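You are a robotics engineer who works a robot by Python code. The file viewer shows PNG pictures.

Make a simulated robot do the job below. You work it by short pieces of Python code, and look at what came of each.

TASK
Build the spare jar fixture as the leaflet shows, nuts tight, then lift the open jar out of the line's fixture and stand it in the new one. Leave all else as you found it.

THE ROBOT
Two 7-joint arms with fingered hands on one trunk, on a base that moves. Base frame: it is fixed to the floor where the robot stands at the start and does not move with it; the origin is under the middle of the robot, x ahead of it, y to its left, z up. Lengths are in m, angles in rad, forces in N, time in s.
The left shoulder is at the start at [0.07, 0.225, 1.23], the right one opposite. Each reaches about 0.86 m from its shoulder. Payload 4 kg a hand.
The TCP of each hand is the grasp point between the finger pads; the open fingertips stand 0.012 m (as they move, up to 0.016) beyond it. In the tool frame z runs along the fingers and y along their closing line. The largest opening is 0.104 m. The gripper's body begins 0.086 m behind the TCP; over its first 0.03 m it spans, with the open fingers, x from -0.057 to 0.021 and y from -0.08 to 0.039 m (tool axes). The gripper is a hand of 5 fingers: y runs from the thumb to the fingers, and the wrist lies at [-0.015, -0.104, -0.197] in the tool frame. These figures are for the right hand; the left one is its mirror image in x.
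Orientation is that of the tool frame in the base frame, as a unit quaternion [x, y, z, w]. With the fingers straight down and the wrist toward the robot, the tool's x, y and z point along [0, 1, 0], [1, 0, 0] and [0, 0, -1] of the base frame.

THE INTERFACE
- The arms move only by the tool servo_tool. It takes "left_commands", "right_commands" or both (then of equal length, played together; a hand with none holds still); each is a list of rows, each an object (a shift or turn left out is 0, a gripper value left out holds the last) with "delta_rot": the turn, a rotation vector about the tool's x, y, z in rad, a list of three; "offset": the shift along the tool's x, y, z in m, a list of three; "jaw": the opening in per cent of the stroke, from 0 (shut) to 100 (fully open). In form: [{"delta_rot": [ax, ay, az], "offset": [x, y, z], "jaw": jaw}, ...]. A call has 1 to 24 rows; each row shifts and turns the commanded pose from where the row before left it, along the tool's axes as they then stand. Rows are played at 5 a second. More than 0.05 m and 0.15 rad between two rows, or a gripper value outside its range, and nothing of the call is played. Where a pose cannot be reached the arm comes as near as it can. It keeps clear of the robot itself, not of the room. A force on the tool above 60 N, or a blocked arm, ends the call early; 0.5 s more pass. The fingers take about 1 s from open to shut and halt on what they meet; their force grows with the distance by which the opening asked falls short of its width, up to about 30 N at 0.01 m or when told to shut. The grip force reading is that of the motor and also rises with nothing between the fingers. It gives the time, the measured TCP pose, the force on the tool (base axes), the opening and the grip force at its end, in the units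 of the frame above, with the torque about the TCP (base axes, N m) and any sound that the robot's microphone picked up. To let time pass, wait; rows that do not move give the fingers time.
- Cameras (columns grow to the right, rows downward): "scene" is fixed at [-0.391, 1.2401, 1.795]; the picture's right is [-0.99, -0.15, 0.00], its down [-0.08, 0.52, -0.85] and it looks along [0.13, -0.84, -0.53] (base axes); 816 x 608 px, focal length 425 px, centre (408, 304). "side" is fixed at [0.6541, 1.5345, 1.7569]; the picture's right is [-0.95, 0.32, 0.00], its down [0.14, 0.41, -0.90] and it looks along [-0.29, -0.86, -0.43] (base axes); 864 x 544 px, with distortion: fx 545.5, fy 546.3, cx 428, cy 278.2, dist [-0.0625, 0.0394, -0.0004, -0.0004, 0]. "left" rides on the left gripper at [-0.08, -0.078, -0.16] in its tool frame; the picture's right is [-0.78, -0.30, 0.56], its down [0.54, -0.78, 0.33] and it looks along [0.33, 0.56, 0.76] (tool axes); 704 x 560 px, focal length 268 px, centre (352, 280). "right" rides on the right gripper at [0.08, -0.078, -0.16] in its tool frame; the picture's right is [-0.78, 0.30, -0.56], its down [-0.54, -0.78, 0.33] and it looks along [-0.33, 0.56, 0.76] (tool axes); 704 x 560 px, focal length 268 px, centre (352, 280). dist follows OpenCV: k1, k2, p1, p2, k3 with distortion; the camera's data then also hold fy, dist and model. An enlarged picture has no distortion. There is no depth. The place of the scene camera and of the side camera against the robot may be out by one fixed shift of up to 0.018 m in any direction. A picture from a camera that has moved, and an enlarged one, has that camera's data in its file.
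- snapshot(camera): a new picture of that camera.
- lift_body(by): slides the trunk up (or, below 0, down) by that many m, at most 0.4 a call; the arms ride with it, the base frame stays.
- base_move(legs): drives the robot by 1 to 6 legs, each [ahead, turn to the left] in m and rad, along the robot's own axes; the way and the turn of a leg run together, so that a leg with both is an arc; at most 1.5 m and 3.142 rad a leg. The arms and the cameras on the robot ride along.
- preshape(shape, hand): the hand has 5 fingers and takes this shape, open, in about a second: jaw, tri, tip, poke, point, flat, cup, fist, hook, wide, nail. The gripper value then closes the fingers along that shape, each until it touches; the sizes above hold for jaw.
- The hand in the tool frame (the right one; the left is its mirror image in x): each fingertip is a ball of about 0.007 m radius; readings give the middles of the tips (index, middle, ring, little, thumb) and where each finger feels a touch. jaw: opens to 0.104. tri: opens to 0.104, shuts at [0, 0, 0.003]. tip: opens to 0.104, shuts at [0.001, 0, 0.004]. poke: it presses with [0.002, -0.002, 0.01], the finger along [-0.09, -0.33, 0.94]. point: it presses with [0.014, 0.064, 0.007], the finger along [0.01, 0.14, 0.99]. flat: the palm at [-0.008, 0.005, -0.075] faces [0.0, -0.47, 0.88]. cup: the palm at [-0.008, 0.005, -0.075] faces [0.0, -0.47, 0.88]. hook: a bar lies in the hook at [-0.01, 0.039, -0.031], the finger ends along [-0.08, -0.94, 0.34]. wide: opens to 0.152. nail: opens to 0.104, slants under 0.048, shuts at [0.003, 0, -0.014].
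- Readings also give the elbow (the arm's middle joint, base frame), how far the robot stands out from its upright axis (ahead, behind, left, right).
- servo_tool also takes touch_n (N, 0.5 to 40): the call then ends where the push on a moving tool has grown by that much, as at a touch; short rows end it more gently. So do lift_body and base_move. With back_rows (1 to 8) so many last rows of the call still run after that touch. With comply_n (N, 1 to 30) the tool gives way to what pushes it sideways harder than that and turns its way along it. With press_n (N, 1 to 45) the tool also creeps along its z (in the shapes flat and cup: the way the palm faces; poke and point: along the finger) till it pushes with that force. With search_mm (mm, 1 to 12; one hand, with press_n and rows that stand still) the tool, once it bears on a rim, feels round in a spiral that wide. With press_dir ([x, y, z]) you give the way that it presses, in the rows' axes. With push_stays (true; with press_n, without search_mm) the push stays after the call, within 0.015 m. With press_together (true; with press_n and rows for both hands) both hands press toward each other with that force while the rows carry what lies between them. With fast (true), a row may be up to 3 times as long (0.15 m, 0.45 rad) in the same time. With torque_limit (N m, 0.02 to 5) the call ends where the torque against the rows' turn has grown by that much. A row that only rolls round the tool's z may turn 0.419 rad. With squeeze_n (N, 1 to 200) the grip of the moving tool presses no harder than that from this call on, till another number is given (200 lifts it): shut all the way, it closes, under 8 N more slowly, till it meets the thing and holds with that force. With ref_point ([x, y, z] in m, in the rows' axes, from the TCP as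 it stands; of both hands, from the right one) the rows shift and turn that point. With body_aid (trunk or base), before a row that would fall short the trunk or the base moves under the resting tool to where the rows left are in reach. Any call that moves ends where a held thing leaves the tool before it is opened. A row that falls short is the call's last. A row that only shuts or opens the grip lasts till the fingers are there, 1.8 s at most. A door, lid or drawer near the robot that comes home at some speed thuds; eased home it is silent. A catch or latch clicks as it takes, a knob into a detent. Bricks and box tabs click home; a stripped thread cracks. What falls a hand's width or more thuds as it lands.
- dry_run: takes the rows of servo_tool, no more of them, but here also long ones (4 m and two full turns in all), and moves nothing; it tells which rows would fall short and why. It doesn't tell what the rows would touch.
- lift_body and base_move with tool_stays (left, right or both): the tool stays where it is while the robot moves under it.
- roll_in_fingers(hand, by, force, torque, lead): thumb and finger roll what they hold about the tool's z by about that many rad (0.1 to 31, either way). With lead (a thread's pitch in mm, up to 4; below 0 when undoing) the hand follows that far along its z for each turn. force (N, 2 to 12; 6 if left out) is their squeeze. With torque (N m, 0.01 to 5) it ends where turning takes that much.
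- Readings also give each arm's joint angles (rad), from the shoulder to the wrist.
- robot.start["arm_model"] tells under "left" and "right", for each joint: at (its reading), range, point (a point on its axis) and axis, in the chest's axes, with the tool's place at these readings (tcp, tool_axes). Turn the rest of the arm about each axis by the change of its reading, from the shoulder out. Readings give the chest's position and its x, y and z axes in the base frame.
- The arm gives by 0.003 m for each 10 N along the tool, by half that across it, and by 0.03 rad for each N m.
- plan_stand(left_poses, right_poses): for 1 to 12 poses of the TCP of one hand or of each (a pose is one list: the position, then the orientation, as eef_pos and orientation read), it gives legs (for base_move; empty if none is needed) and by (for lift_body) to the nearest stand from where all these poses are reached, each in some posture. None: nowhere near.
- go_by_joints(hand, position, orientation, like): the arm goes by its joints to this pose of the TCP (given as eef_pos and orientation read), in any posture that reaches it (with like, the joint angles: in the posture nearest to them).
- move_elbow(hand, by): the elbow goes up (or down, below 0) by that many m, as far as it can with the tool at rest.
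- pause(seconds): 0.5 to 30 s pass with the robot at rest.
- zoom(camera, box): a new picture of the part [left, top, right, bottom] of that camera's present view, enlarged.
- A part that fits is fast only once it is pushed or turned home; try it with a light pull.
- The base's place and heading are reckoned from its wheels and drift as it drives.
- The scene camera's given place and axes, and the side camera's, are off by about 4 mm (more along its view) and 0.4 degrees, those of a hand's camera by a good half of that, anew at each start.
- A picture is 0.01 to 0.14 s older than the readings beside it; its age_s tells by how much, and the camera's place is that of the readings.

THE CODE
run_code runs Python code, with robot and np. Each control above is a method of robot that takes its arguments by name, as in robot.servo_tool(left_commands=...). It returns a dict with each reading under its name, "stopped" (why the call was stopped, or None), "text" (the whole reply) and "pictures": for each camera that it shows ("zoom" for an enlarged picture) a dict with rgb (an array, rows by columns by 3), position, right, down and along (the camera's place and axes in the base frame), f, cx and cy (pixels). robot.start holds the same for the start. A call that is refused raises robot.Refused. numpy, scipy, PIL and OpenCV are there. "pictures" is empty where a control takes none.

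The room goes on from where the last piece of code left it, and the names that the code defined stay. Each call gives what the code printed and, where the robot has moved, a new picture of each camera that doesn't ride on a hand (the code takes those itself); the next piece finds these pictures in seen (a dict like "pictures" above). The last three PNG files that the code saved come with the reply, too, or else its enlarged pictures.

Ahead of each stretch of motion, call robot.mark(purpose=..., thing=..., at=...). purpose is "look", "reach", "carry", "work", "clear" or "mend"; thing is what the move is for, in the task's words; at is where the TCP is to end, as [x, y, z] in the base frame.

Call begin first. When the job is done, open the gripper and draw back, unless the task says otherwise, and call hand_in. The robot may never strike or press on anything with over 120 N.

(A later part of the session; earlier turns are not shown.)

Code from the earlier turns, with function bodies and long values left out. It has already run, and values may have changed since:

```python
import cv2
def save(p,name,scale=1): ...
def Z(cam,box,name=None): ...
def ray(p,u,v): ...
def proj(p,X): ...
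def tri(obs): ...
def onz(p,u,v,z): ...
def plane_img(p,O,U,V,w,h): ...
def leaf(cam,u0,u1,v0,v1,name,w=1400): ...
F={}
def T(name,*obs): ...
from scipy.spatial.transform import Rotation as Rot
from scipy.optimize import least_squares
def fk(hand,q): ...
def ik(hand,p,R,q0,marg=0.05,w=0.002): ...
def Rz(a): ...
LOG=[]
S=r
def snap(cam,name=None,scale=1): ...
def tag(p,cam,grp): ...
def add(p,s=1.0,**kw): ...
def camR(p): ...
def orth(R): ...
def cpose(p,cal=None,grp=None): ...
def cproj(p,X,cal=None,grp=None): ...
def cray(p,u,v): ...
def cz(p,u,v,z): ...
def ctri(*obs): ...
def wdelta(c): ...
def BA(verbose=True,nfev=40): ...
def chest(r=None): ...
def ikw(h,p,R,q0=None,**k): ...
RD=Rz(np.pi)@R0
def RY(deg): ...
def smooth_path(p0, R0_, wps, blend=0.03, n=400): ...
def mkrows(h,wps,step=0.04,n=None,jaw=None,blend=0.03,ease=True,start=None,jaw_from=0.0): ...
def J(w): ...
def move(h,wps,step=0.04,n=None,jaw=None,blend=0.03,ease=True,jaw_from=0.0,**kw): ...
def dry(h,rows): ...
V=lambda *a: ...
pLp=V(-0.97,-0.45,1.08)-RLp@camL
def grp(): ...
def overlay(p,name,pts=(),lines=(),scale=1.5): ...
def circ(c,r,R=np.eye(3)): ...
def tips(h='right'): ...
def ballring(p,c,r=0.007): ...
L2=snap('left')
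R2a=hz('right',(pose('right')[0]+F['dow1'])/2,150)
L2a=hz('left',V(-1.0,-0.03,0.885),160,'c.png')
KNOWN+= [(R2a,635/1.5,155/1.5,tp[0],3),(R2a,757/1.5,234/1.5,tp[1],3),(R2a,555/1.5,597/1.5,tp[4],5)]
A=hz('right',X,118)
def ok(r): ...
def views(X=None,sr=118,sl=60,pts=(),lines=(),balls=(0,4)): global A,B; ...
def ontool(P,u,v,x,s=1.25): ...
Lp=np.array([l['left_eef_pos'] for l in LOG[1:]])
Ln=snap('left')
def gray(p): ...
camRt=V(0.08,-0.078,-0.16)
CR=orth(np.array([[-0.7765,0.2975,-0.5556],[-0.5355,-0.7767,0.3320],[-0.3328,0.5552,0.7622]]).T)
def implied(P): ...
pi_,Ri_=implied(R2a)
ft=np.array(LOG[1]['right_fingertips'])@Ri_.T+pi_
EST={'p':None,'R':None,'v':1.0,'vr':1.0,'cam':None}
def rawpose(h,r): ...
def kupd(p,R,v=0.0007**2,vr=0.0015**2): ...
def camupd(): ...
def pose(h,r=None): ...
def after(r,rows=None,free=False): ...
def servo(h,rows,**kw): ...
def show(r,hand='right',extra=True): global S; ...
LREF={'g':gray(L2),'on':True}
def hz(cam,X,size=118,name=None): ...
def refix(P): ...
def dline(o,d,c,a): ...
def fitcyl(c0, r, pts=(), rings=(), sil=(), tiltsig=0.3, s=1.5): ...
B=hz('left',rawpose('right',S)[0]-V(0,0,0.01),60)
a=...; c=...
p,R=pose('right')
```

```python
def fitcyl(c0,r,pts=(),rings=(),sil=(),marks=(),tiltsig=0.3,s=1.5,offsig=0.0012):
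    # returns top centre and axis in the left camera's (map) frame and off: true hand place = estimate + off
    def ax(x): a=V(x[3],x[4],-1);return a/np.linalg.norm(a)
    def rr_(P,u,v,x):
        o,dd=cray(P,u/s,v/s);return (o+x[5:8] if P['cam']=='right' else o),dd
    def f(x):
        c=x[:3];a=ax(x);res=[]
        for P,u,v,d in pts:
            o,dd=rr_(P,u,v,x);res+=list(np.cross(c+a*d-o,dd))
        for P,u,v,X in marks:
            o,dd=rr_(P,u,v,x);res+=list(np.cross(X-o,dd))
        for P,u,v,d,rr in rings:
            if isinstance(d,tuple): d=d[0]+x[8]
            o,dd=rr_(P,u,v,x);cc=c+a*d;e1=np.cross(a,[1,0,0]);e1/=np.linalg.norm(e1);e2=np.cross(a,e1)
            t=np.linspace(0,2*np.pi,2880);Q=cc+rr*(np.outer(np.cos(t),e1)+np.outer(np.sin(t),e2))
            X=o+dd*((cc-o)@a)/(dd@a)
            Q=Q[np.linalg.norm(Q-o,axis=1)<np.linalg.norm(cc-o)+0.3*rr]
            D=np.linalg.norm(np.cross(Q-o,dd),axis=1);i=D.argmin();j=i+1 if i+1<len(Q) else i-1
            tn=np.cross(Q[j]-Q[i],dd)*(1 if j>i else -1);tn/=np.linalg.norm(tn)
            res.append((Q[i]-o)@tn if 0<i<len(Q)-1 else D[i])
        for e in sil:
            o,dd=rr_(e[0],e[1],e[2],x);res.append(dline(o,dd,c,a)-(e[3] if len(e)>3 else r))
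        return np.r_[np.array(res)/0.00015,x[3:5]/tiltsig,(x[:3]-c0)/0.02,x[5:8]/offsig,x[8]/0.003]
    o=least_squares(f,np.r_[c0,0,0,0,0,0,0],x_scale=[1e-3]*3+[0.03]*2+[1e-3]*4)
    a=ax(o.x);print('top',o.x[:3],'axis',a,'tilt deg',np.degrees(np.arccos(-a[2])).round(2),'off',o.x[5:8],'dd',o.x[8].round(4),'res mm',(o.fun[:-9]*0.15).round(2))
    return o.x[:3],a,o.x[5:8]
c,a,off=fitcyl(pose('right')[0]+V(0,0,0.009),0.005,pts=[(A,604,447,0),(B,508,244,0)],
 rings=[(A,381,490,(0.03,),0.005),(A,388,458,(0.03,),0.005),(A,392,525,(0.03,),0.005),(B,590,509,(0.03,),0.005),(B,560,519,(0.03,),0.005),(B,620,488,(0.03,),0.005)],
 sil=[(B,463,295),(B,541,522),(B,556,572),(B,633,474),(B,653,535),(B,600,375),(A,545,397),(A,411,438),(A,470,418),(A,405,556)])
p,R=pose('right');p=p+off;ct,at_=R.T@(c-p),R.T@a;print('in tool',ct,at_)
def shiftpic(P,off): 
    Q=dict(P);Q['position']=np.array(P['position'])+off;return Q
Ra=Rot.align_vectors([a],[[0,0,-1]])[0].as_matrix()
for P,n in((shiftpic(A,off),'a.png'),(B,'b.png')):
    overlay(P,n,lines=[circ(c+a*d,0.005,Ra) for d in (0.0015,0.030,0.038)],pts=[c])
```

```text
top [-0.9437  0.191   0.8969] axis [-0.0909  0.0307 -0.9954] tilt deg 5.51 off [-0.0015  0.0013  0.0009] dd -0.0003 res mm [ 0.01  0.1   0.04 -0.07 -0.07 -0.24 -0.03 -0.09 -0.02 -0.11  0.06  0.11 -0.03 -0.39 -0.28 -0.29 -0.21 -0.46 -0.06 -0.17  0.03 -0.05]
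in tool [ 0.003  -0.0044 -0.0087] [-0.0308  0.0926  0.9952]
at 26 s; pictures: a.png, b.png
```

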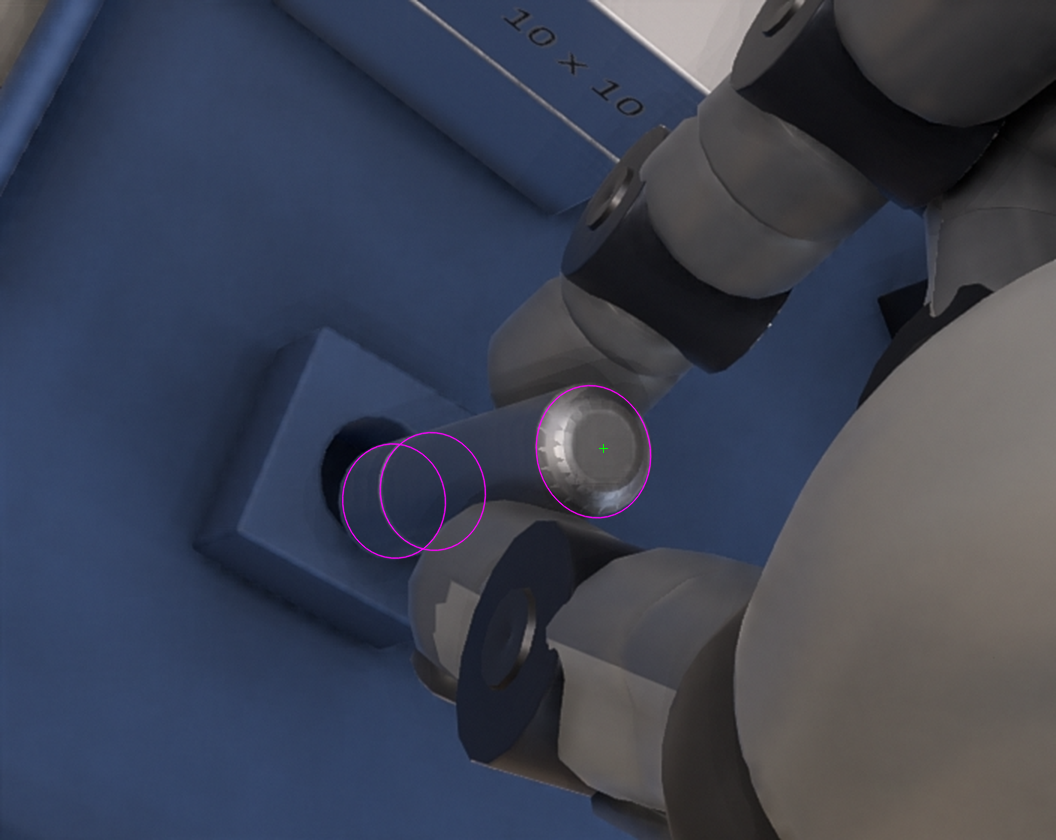

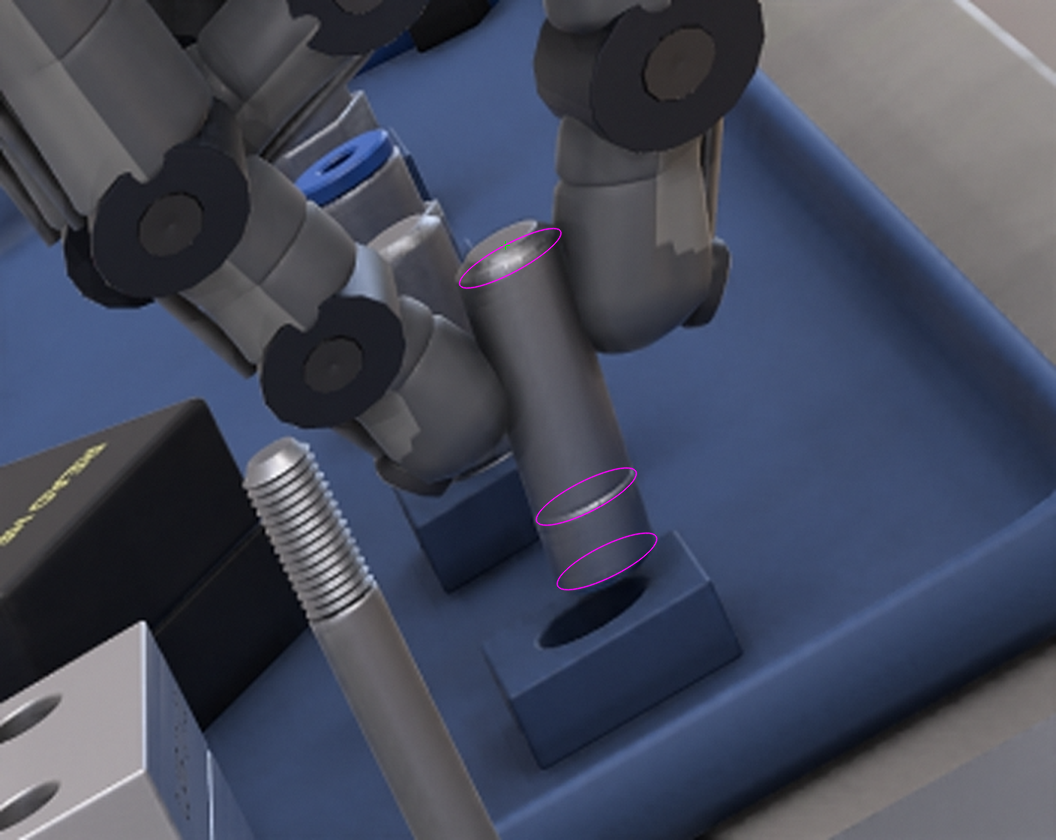

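```python
def upright(Rb,at_):
    a=Rb@at_;return Rot.align_vectors([[0,0,-1]],[a])[0].as_matrix()@Rb
ZP=F['holeL'][2]
Rg=upright(RD,at_);bt=ct+0.040*at_
g=F['holeL']+V(0,0,0.004)-Rg@bt;print(g)
p,R=pose('right')
ok(move('right',[(V(p[0],p[1],0.975),RD),(V(g[0],g[1]+0.03,0.975),Rg),(g+V(0,0,0.03),Rg),(g,Rg)],step=0.04,blend=0.035))
def cylov(c,a,r,ds):
    Ra=Rot.align_vectors([a],[[0,0,-1]])[0].as_matrix();return [circ(c+a*d,r,Ra) for d in ds]
p,R=pose('right')
views(p+R@(ct+0.025*at_),lines=cylov(p+R@ct,R@at_,0.005,(0.0015,0.03))+[circ(F['holeL'],0.0055)],balls=[],sl=75)
```

```text
[-1.0081 -0.0707  0.8916]
t 29.4 right pos [-1.01   -0.07    0.8903] F [0.2, 0.0, -0.6] M [-0.01, 0.0, -0.01] w 0.0054 gf 5.2
  | right_touch: [[0.0022, 0.0031, 0.004], -, -, -, [0.0024, -0.0062, 0.002]]
  err mm [-1.9  0.7 -1.2] deg [ 0.08 -0.02 -0.16]
at 29 s; pictures: scene, side, a.png, b.png
```

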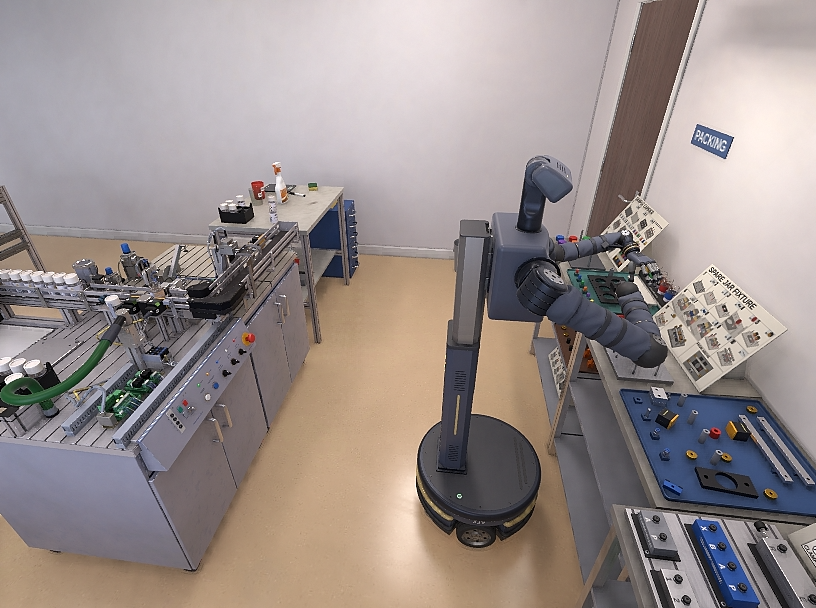

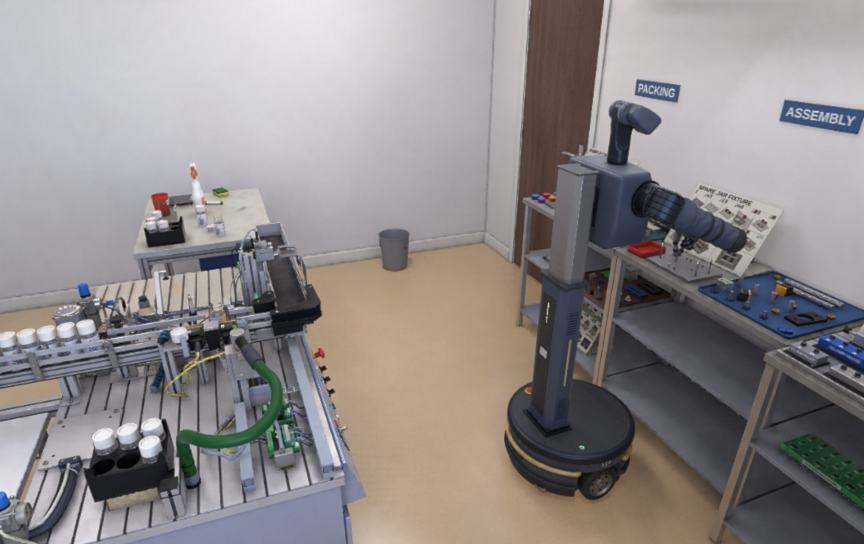

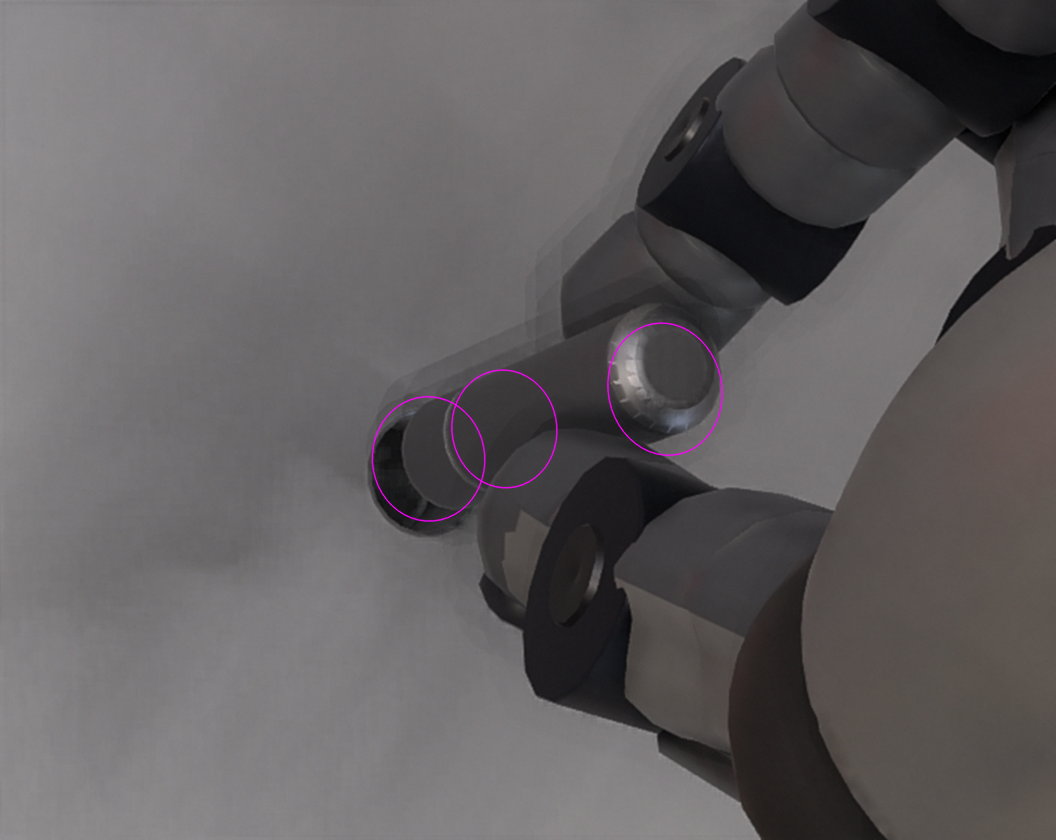

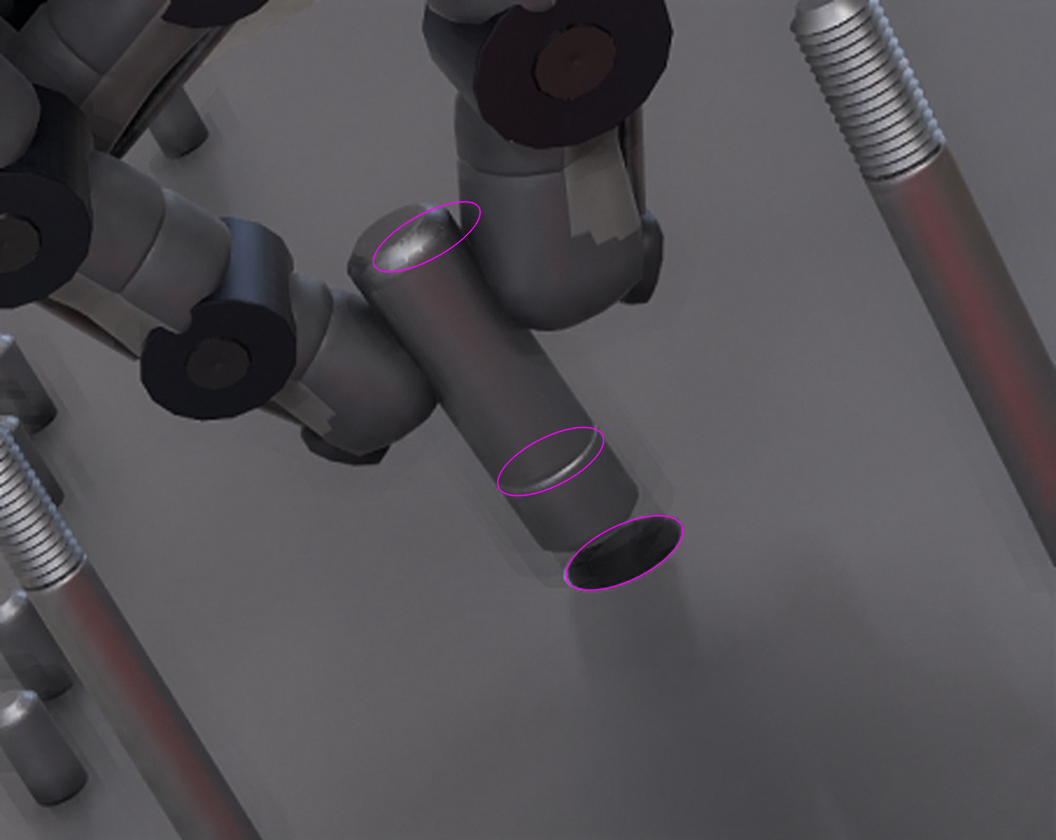

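```python
c,a,off=fitcyl(pose('right')[0]+V(0,0,0.009),0.005,pts=[(A,677,368,0),(B,396,229,0)],
 rings=[(A,445,428,(0.03,),0.005),(A,451,397,(0.03,),0.005),(A,470,479,(0.03,),0.005),(B,565,471,(0.03,),0.005),(B,525,491,(0.03,),0.005),(B,592,440,(0.03,),0.005)],
 sil=[(B,350,275),(B,501,486),(B,541,543),(B,596,428),(B,637,490),(B,540,342),(A,617,320),(A,540,350),(A,460,388),(A,650,441)],marks=[(A,423,472,F['holeL'])])
p,R=pose('right');p=p+off;ct,at_=R.T@(c-p),R.T@a;print('in tool',ct,at_,'bottom-hole',c+0.04*a-F['holeL'])
```

```text
top [-1.0085 -0.0739  0.9007] axis [ 0.071   0.0059 -0.9975] tilt deg 4.09 off [-0.001  -0.0002  0.0003] dd -0.0002 res mm [ 0.16 -0.06 -0.09 -0.01 -0.12 -0.25 -0.02 -0.24 -0.08  0.04 -0.21  0.21 -0.03 -0.21  0.22  0.11 -0.29 -0.34 -0.15 -0.2  -0.03 -0.11  0.09 -0.22
 -0.32]
in tool [ 0.004  -0.0035 -0.0097] [-0.0356  0.022   0.9991] bottom-hole [-0.0011 -0.0002  0.0041]
at 29 s; pictures: none, as the robot has not moved
```

```python
EST['p']=EST['p']+off
Rg=upright(RD,at_);bt=ct+0.040*at_
g=F['holeL']-Rg@bt
robot.mark(purpose='work',thing='first dowel',at=(g-V(0,0,0.01)).tolist())
r=move('right',[(g+V(0,0,0.002),Rg),(g-V(0,0,0.012),Rg)],step=0.003,blend=0.002,touch_n=5,ease=False)
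p,R=pose('right');print('bottom',p+R@bt-F['holeL'])
views(F['holeL']+V(0,0,0.012),lines=cylov(p+R@ct,R@at_,0.005,(0.0015,0.03))+[circ(F['holeL'],0.0055)],balls=[],sl=75)
```

```text
t 32.5 right pos [-1.0072 -0.071   0.8848] F [0.3, 0.9, 1.5] M [0.01, 0.02, -0.03] w 0.0035 gf 9.5
  | right_touch: [[0.002, 0.003, 0.004], -, -, -, [0.0022, -0.0066, 0.0032]]
  | stopped in row 13 (right hand): the force on the tool changed by as much as was asked; the commanded pose now lies on the row's line, as far along as the tool got
  err mm [ 0.6 -1.2 10. ] deg [-0.17 -0.13  0.13]
bottom [ 0.0007 -0.0013 -0.002 ]
at 33 s; pictures: scene, side, a.png, b.png
```

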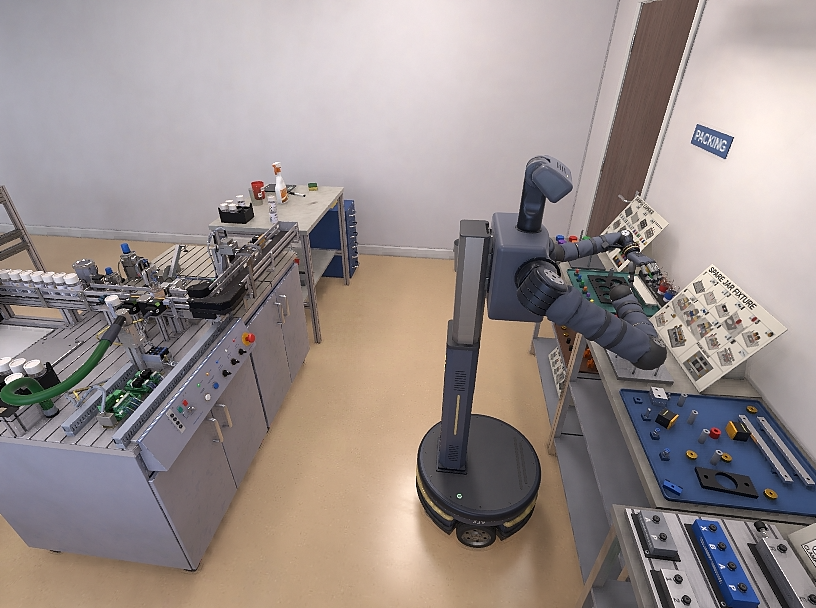

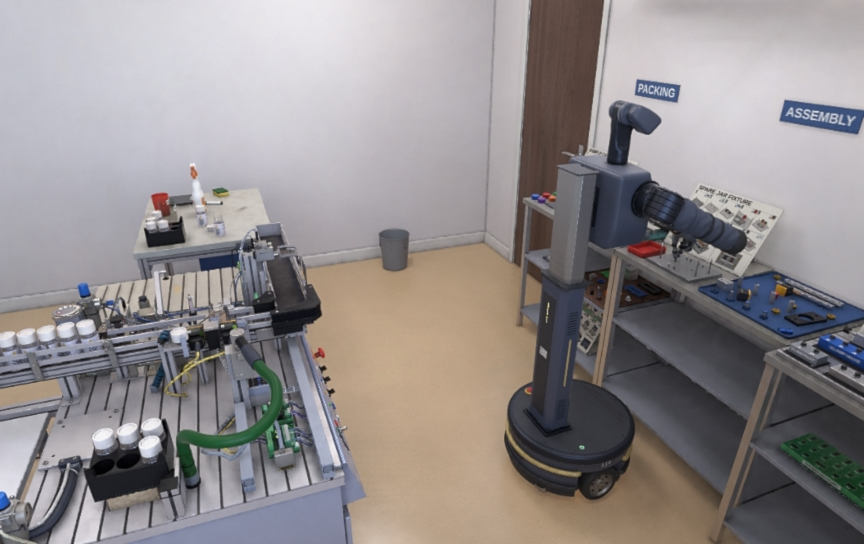

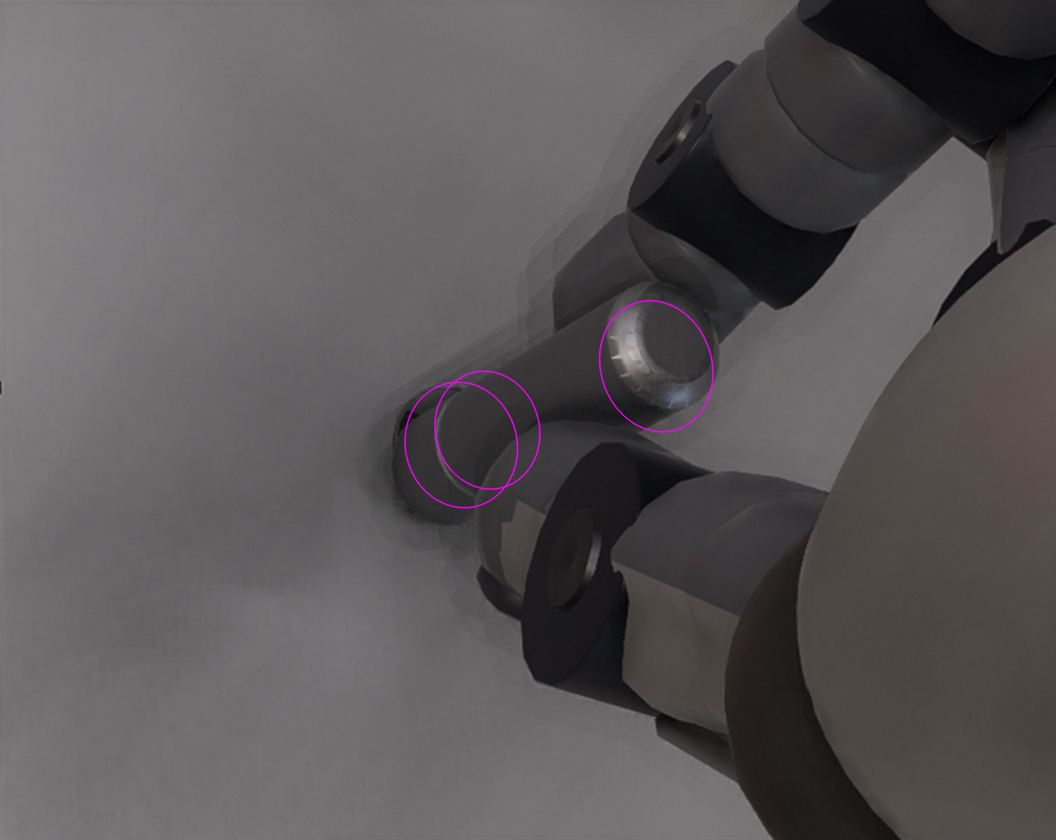

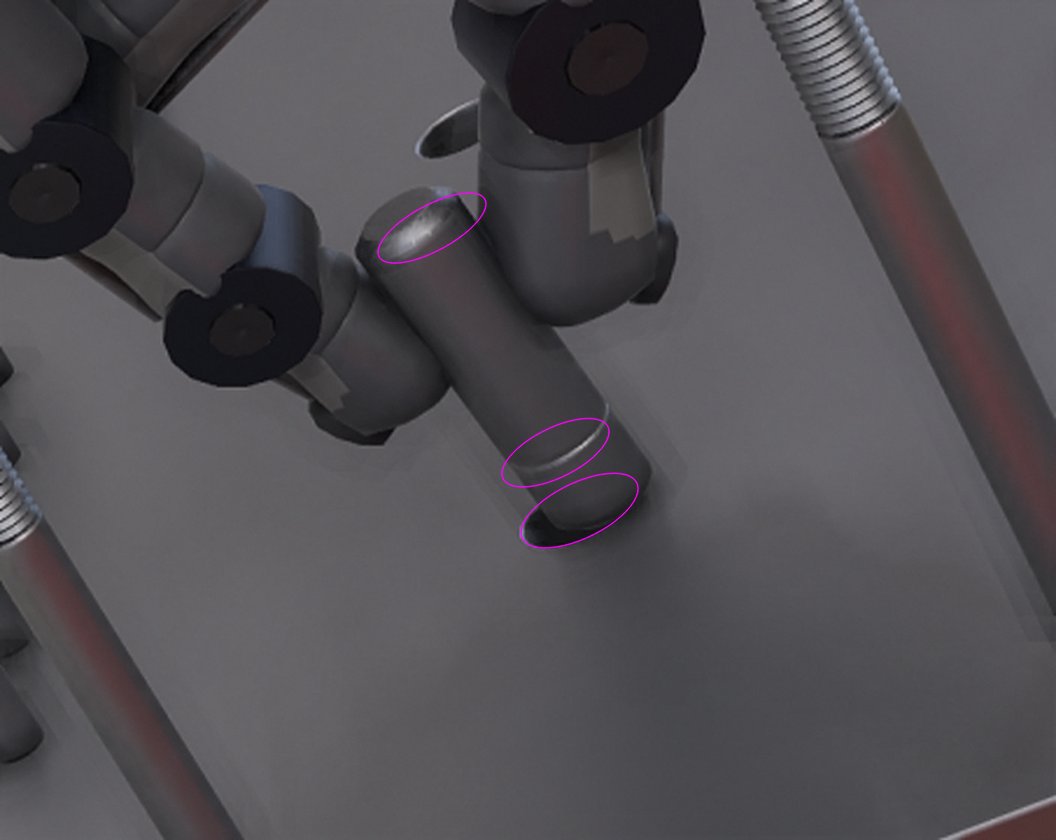

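```python
print(S['right_fingertips'])
c,a,off=fitcyl(pose('right')[0]+V(0,0,0.009),0.005,pts=[(A,674,342,0),(B,402,213,0)],
 rings=[(A,437,428,(0.03,),0.005),(A,449,397,(0.03,),0.005),(A,465,487,(0.03,),0.005),(B,577,453,(0.03,),0.005),(B,535,474,(0.03,),0.005),(B,603,425,(0.03,),0.005)],
 sil=[(B,359,260),(B,515,469),(B,553,520),(B,607,405),(B,649,467),(B,555,330),(A,617,297),(A,540,339),(A,455,387),(A,660,426)],marks=[])
p,R=pose('right');p=p+off;ct,at_=R.T@(c-p),R.T@a;print('in tool',ct,at_,'bottom-hole',c+0.04*a-F['holeL'])
```

```text
[[0.0006, 0.0077, 0.0041], [-0.0087, -0.0031, -0.0589], [-0.0248, -0.0046, -0.0651], [-0.0371, -0.0065, -0.0705], [0.0006, -0.0114, 0.0028]]
top [-1.0056 -0.0742  0.8957] axis [ 0.0885  0.0032 -0.9961] tilt deg 5.08 off [-0.      0.0005  0.0005] dd -0.0002 res mm [-0.09 -0.13 -0.02  0.12 -0.03 -0.08  0.09  0.09  0.07 -0.02 -0.28  0.2   0.14 -0.28 -0.39 -0.11 -0.21 -0.08  0.05  0.15  0.16  0.24]
in tool [ 0.0041 -0.0019 -0.0102] [-0.0414 -0.0643  0.9971] bottom-hole [ 0.0025 -0.0006 -0.0009]
at 33 s; pictures: none, as the robot has not moved
```

```python
EST['p']=EST['p']+off
p,R=pose('right')
Rg=upright(R,at_);bt=ct+0.040*at_
g=F['holeL']-Rg@bt+V(-0.0004,0,0)
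robot.mark(purpose='mend',thing='first dowel',at=(g-V(0,0,0.01)).tolist())
rows=mkrows('right',[(p+V(0,0,0.0015),R),(g+V(0,0,0.001),Rg)],n=4,blend=0.001,ease=False)
ok(servo('right',rows))
r=move('right',[(g-V(0,0,0.012),Rg)],step=0.003,touch_n=5,ease=False)
p,R=pose('right');print('bottom',p+R@bt-F['holeL'])
views(F['holeL']+V(0,0,0.012),lines=cylov(p+R@ct,R@at_,0.005,(0.0015,0.03))+[circ(F['holeL'],0.0055)],balls=[],sl=75)
```

```text
t 33.6 right pos [-1.0071 -0.07    0.8864] F [0.8, 0.2, 0.1] M [-0.03, 0.0, -0.05] w 0.0042 gf 5.3
  | right_touch: [[0.0016, 0.0023, 0.004], -, -, -, [0.0017, -0.0065, 0.0031]]
t 35.0 right pos [-1.0063 -0.0696  0.8804] F [0.5, 0.1, -0.6] M [0.01, 0.03, 0.01] w 0.0048 gf 10.4
  | right_touch: [[0.0037, 0.003, 0.0036], -, -, -, [0.002, -0.0064, 0.0029]]
  | stopped in row 4 (right hand): the force on the tool changed by as much as was asked; the commanded pose now lies on the row's line, as far along as the tool got
  err mm [1.2 0.1 5.9] deg [-0.02 -0.16 -0.1 ]
bottom [ 0.0009  0.0001 -0.0061]
at 35 s; pictures: scene, side, a.png, b.png
```

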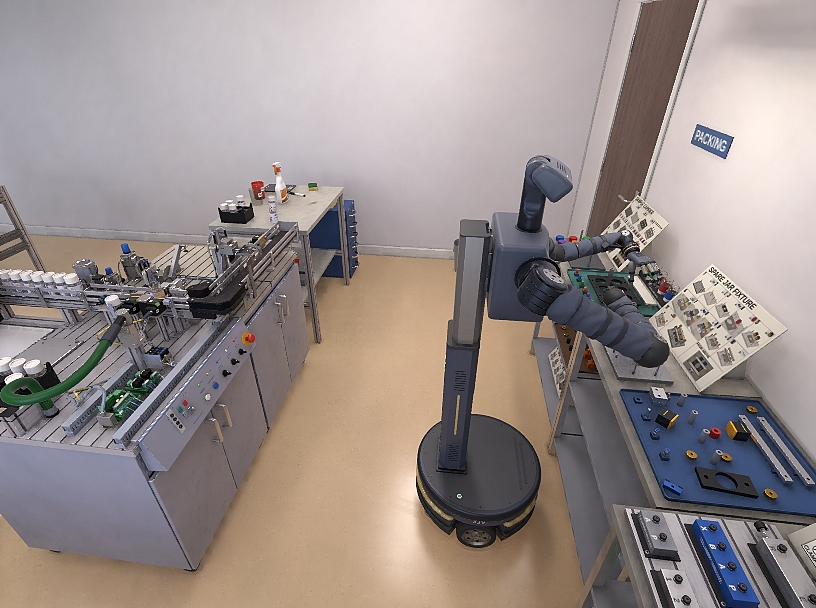

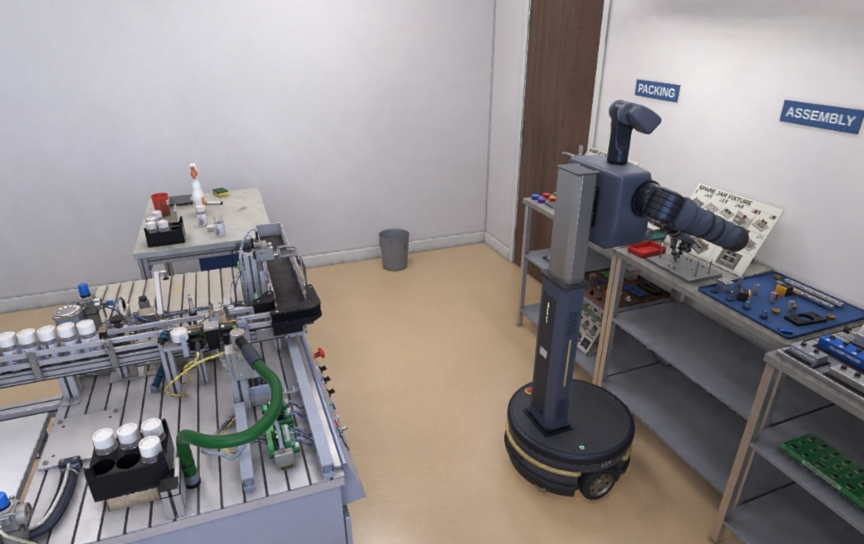

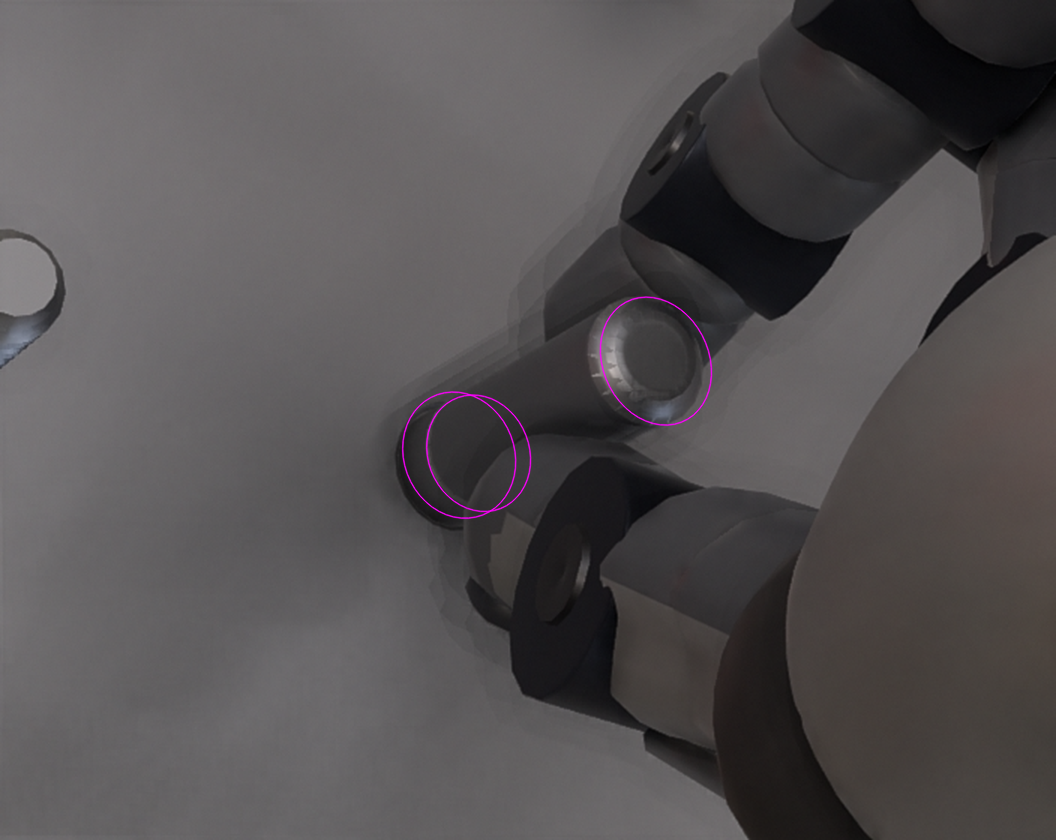

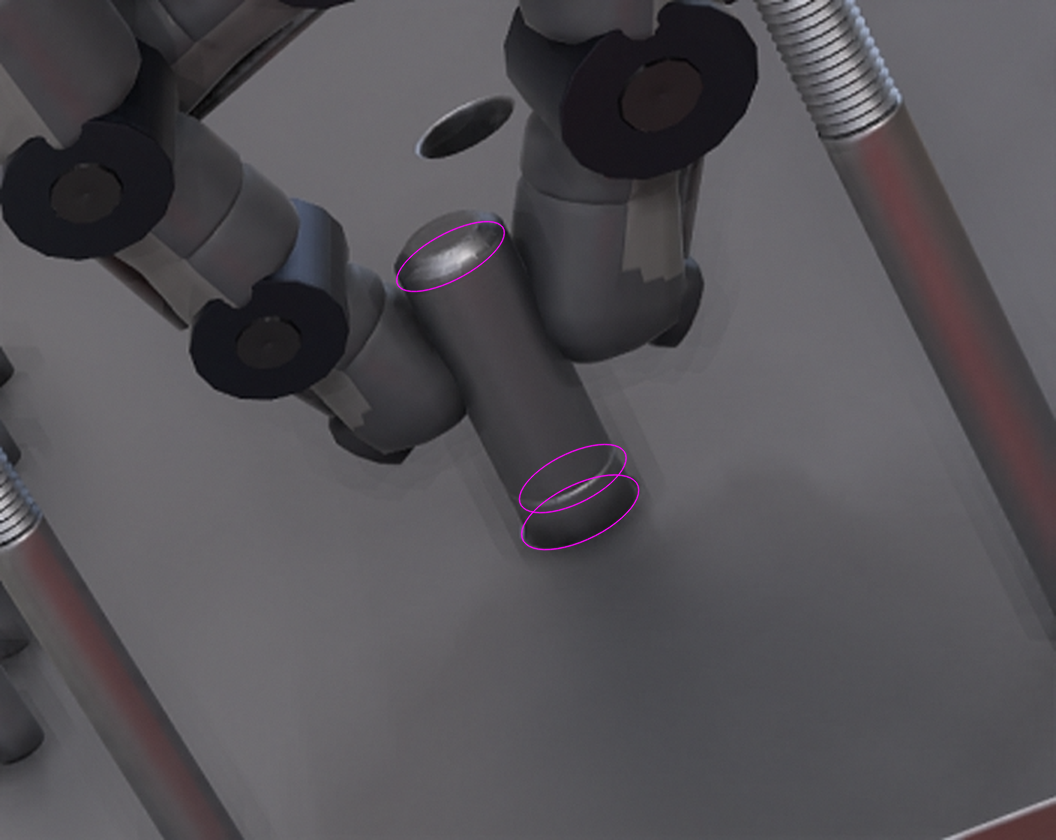

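```python
def down_tool():
    return (pose('right')[1].T@V(0,0,-1)).tolist()
robot.mark(purpose='work',thing='first dowel',at=(pose('right')[0]-V(0,0,0.004)).tolist())
z0=pose('right')[0][2]
r=servo('right',[{}]*6,press_n=14,press_dir=down_tool(),squeeze_n=20)
print('sank',z0-pose('right')[0][2],r['right_fingertips'])
views(F['holeL']+V(0,0,0.012),lines=[circ(F['holeL'],0.0055),circ(F['holeL']+V(0,0,0.0285),0.005)],balls=[],sl=75)
```

```text
t 36.7 right pos [-1.0083 -0.0674  0.8714] F [-2.29, 2.26, 7.23] M [0.03, 0.02, 0.02] w 0.0 gf 1.0
  | right_touch: [[0.0019, 0.0003, 0.0037], -, -, -, -]
sank 0.009035661607688095 [[0.0023, 0.0051, 0.0044], [-0.0082, -0.004, -0.0517], [-0.0243, -0.0081, -0.0601], [-0.0366, -0.0081, -0.0656], [-0.0034, -0.0046, 0.0015]]
at 37 s; pictures: scene, side, a.png, b.png
```

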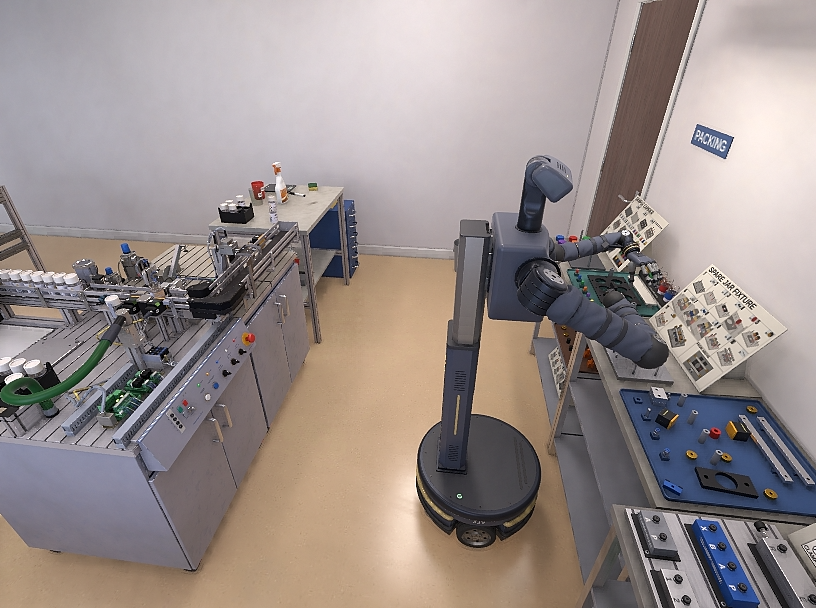

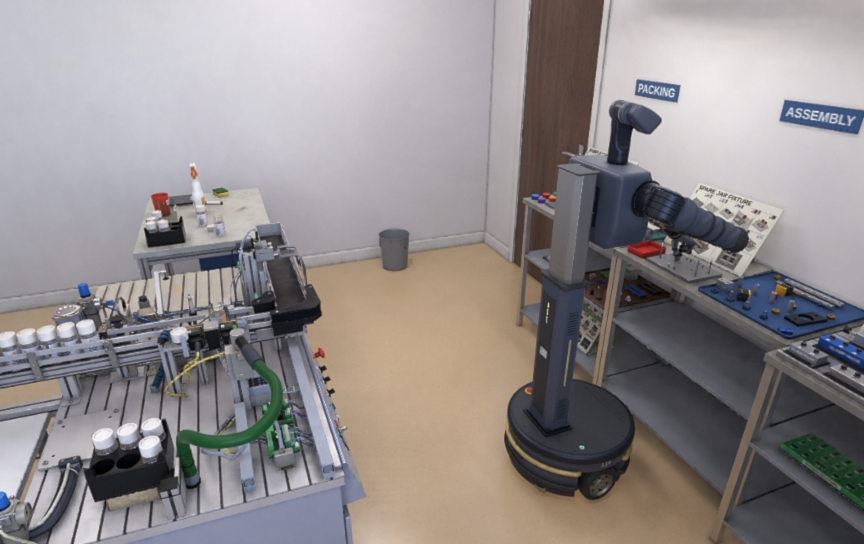

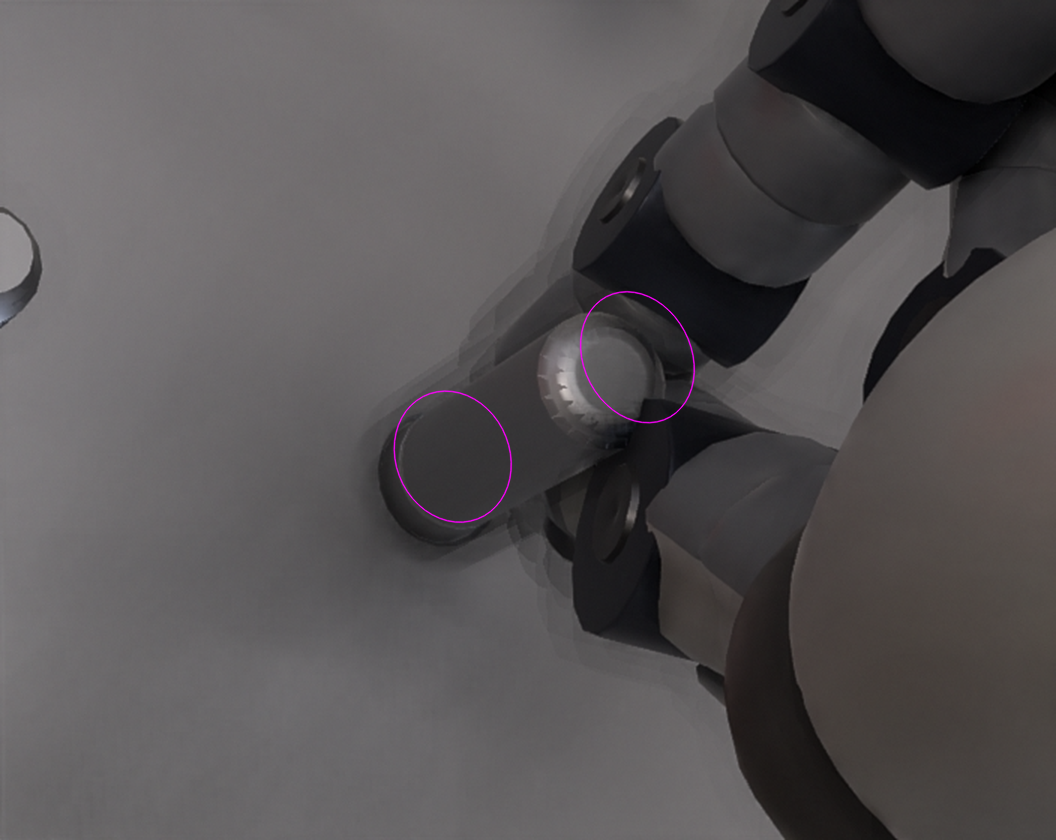

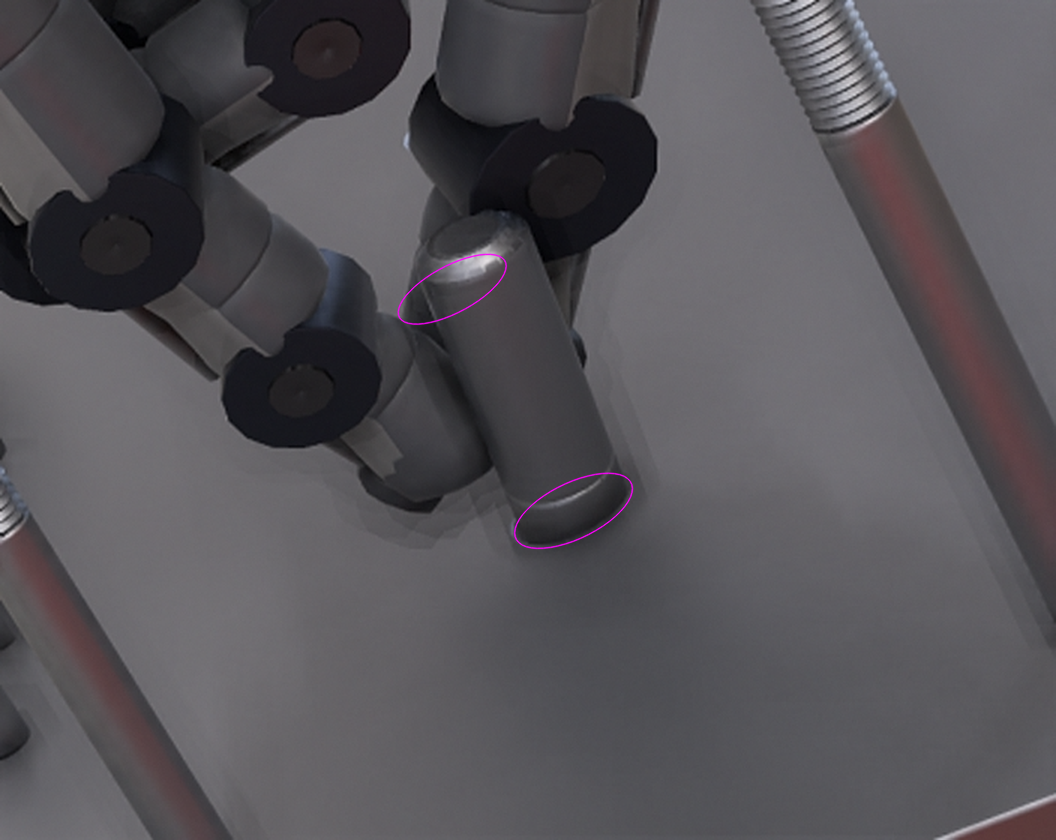

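```python
p,R=pose('right')
g=V(F['dow2'][0],F['dow2'][1],0.902)
robot.mark(purpose='clear',thing='first dowel',at=[p[0],p[1],0.95])
ok(servo('right',[{'jaw':J(0.021),'offset':(R.T@V(0,0,0.001)).tolist()},{'offset':(R.T@V(0,0,0.002)).tolist()}]))
robot.mark(purpose='reach',thing='second dowel',at=[g[0],g[1],0.876])
p,R=pose('right')
ok(move('right',[(V(p[0],p[1],0.955),R),(V(-0.98,0.13,0.955),RD),(V(g[0],g[1],0.94),RD),(g,RD)],step=0.042,blend=0.03))
print(S['right_fingertips'])
views(F['dow2']+V(0,0,0.003),lines=cylov(F['dow2'],V(0,0,-1),0.005,(0.0015,0.03)))
Bh=hz('left',F['holeL']+V(0,0,0.02),75);overlay(Bh,'c.png',lines=[circ(F['holeL'],0.0055),circ(F['holeL']+V(0,0,0.0325),0.005),circ(F['holeR'],0.0055)])
```

```text
t 37.6 right pos [-1.0054 -0.0695  0.8724] F [0.5, 0.4, 0.0] M [-0.02, -0.03, -0.02] w 0.0178 gf 0.0
t 40.7 right pos [-0.9527  0.2593  0.9005] F [1.0, -0.4, 0.0] M [0.01, 0.01, 0.02] w 0.0182 gf 0.1
  err mm [-1.8 -1.4 -1.5] deg [ 0.08 -0.06 -0.11]
[[0.0, 0.0168, 0.0041], [-0.009, -0.0032, -0.0471], [-0.0256, -0.0066, -0.0547], [-0.0362, -0.009, -0.0617], [0.0004, -0.0188, 0.0033]]
at 41 s; pictures: scene, side, a.png, b.png, c.png
```

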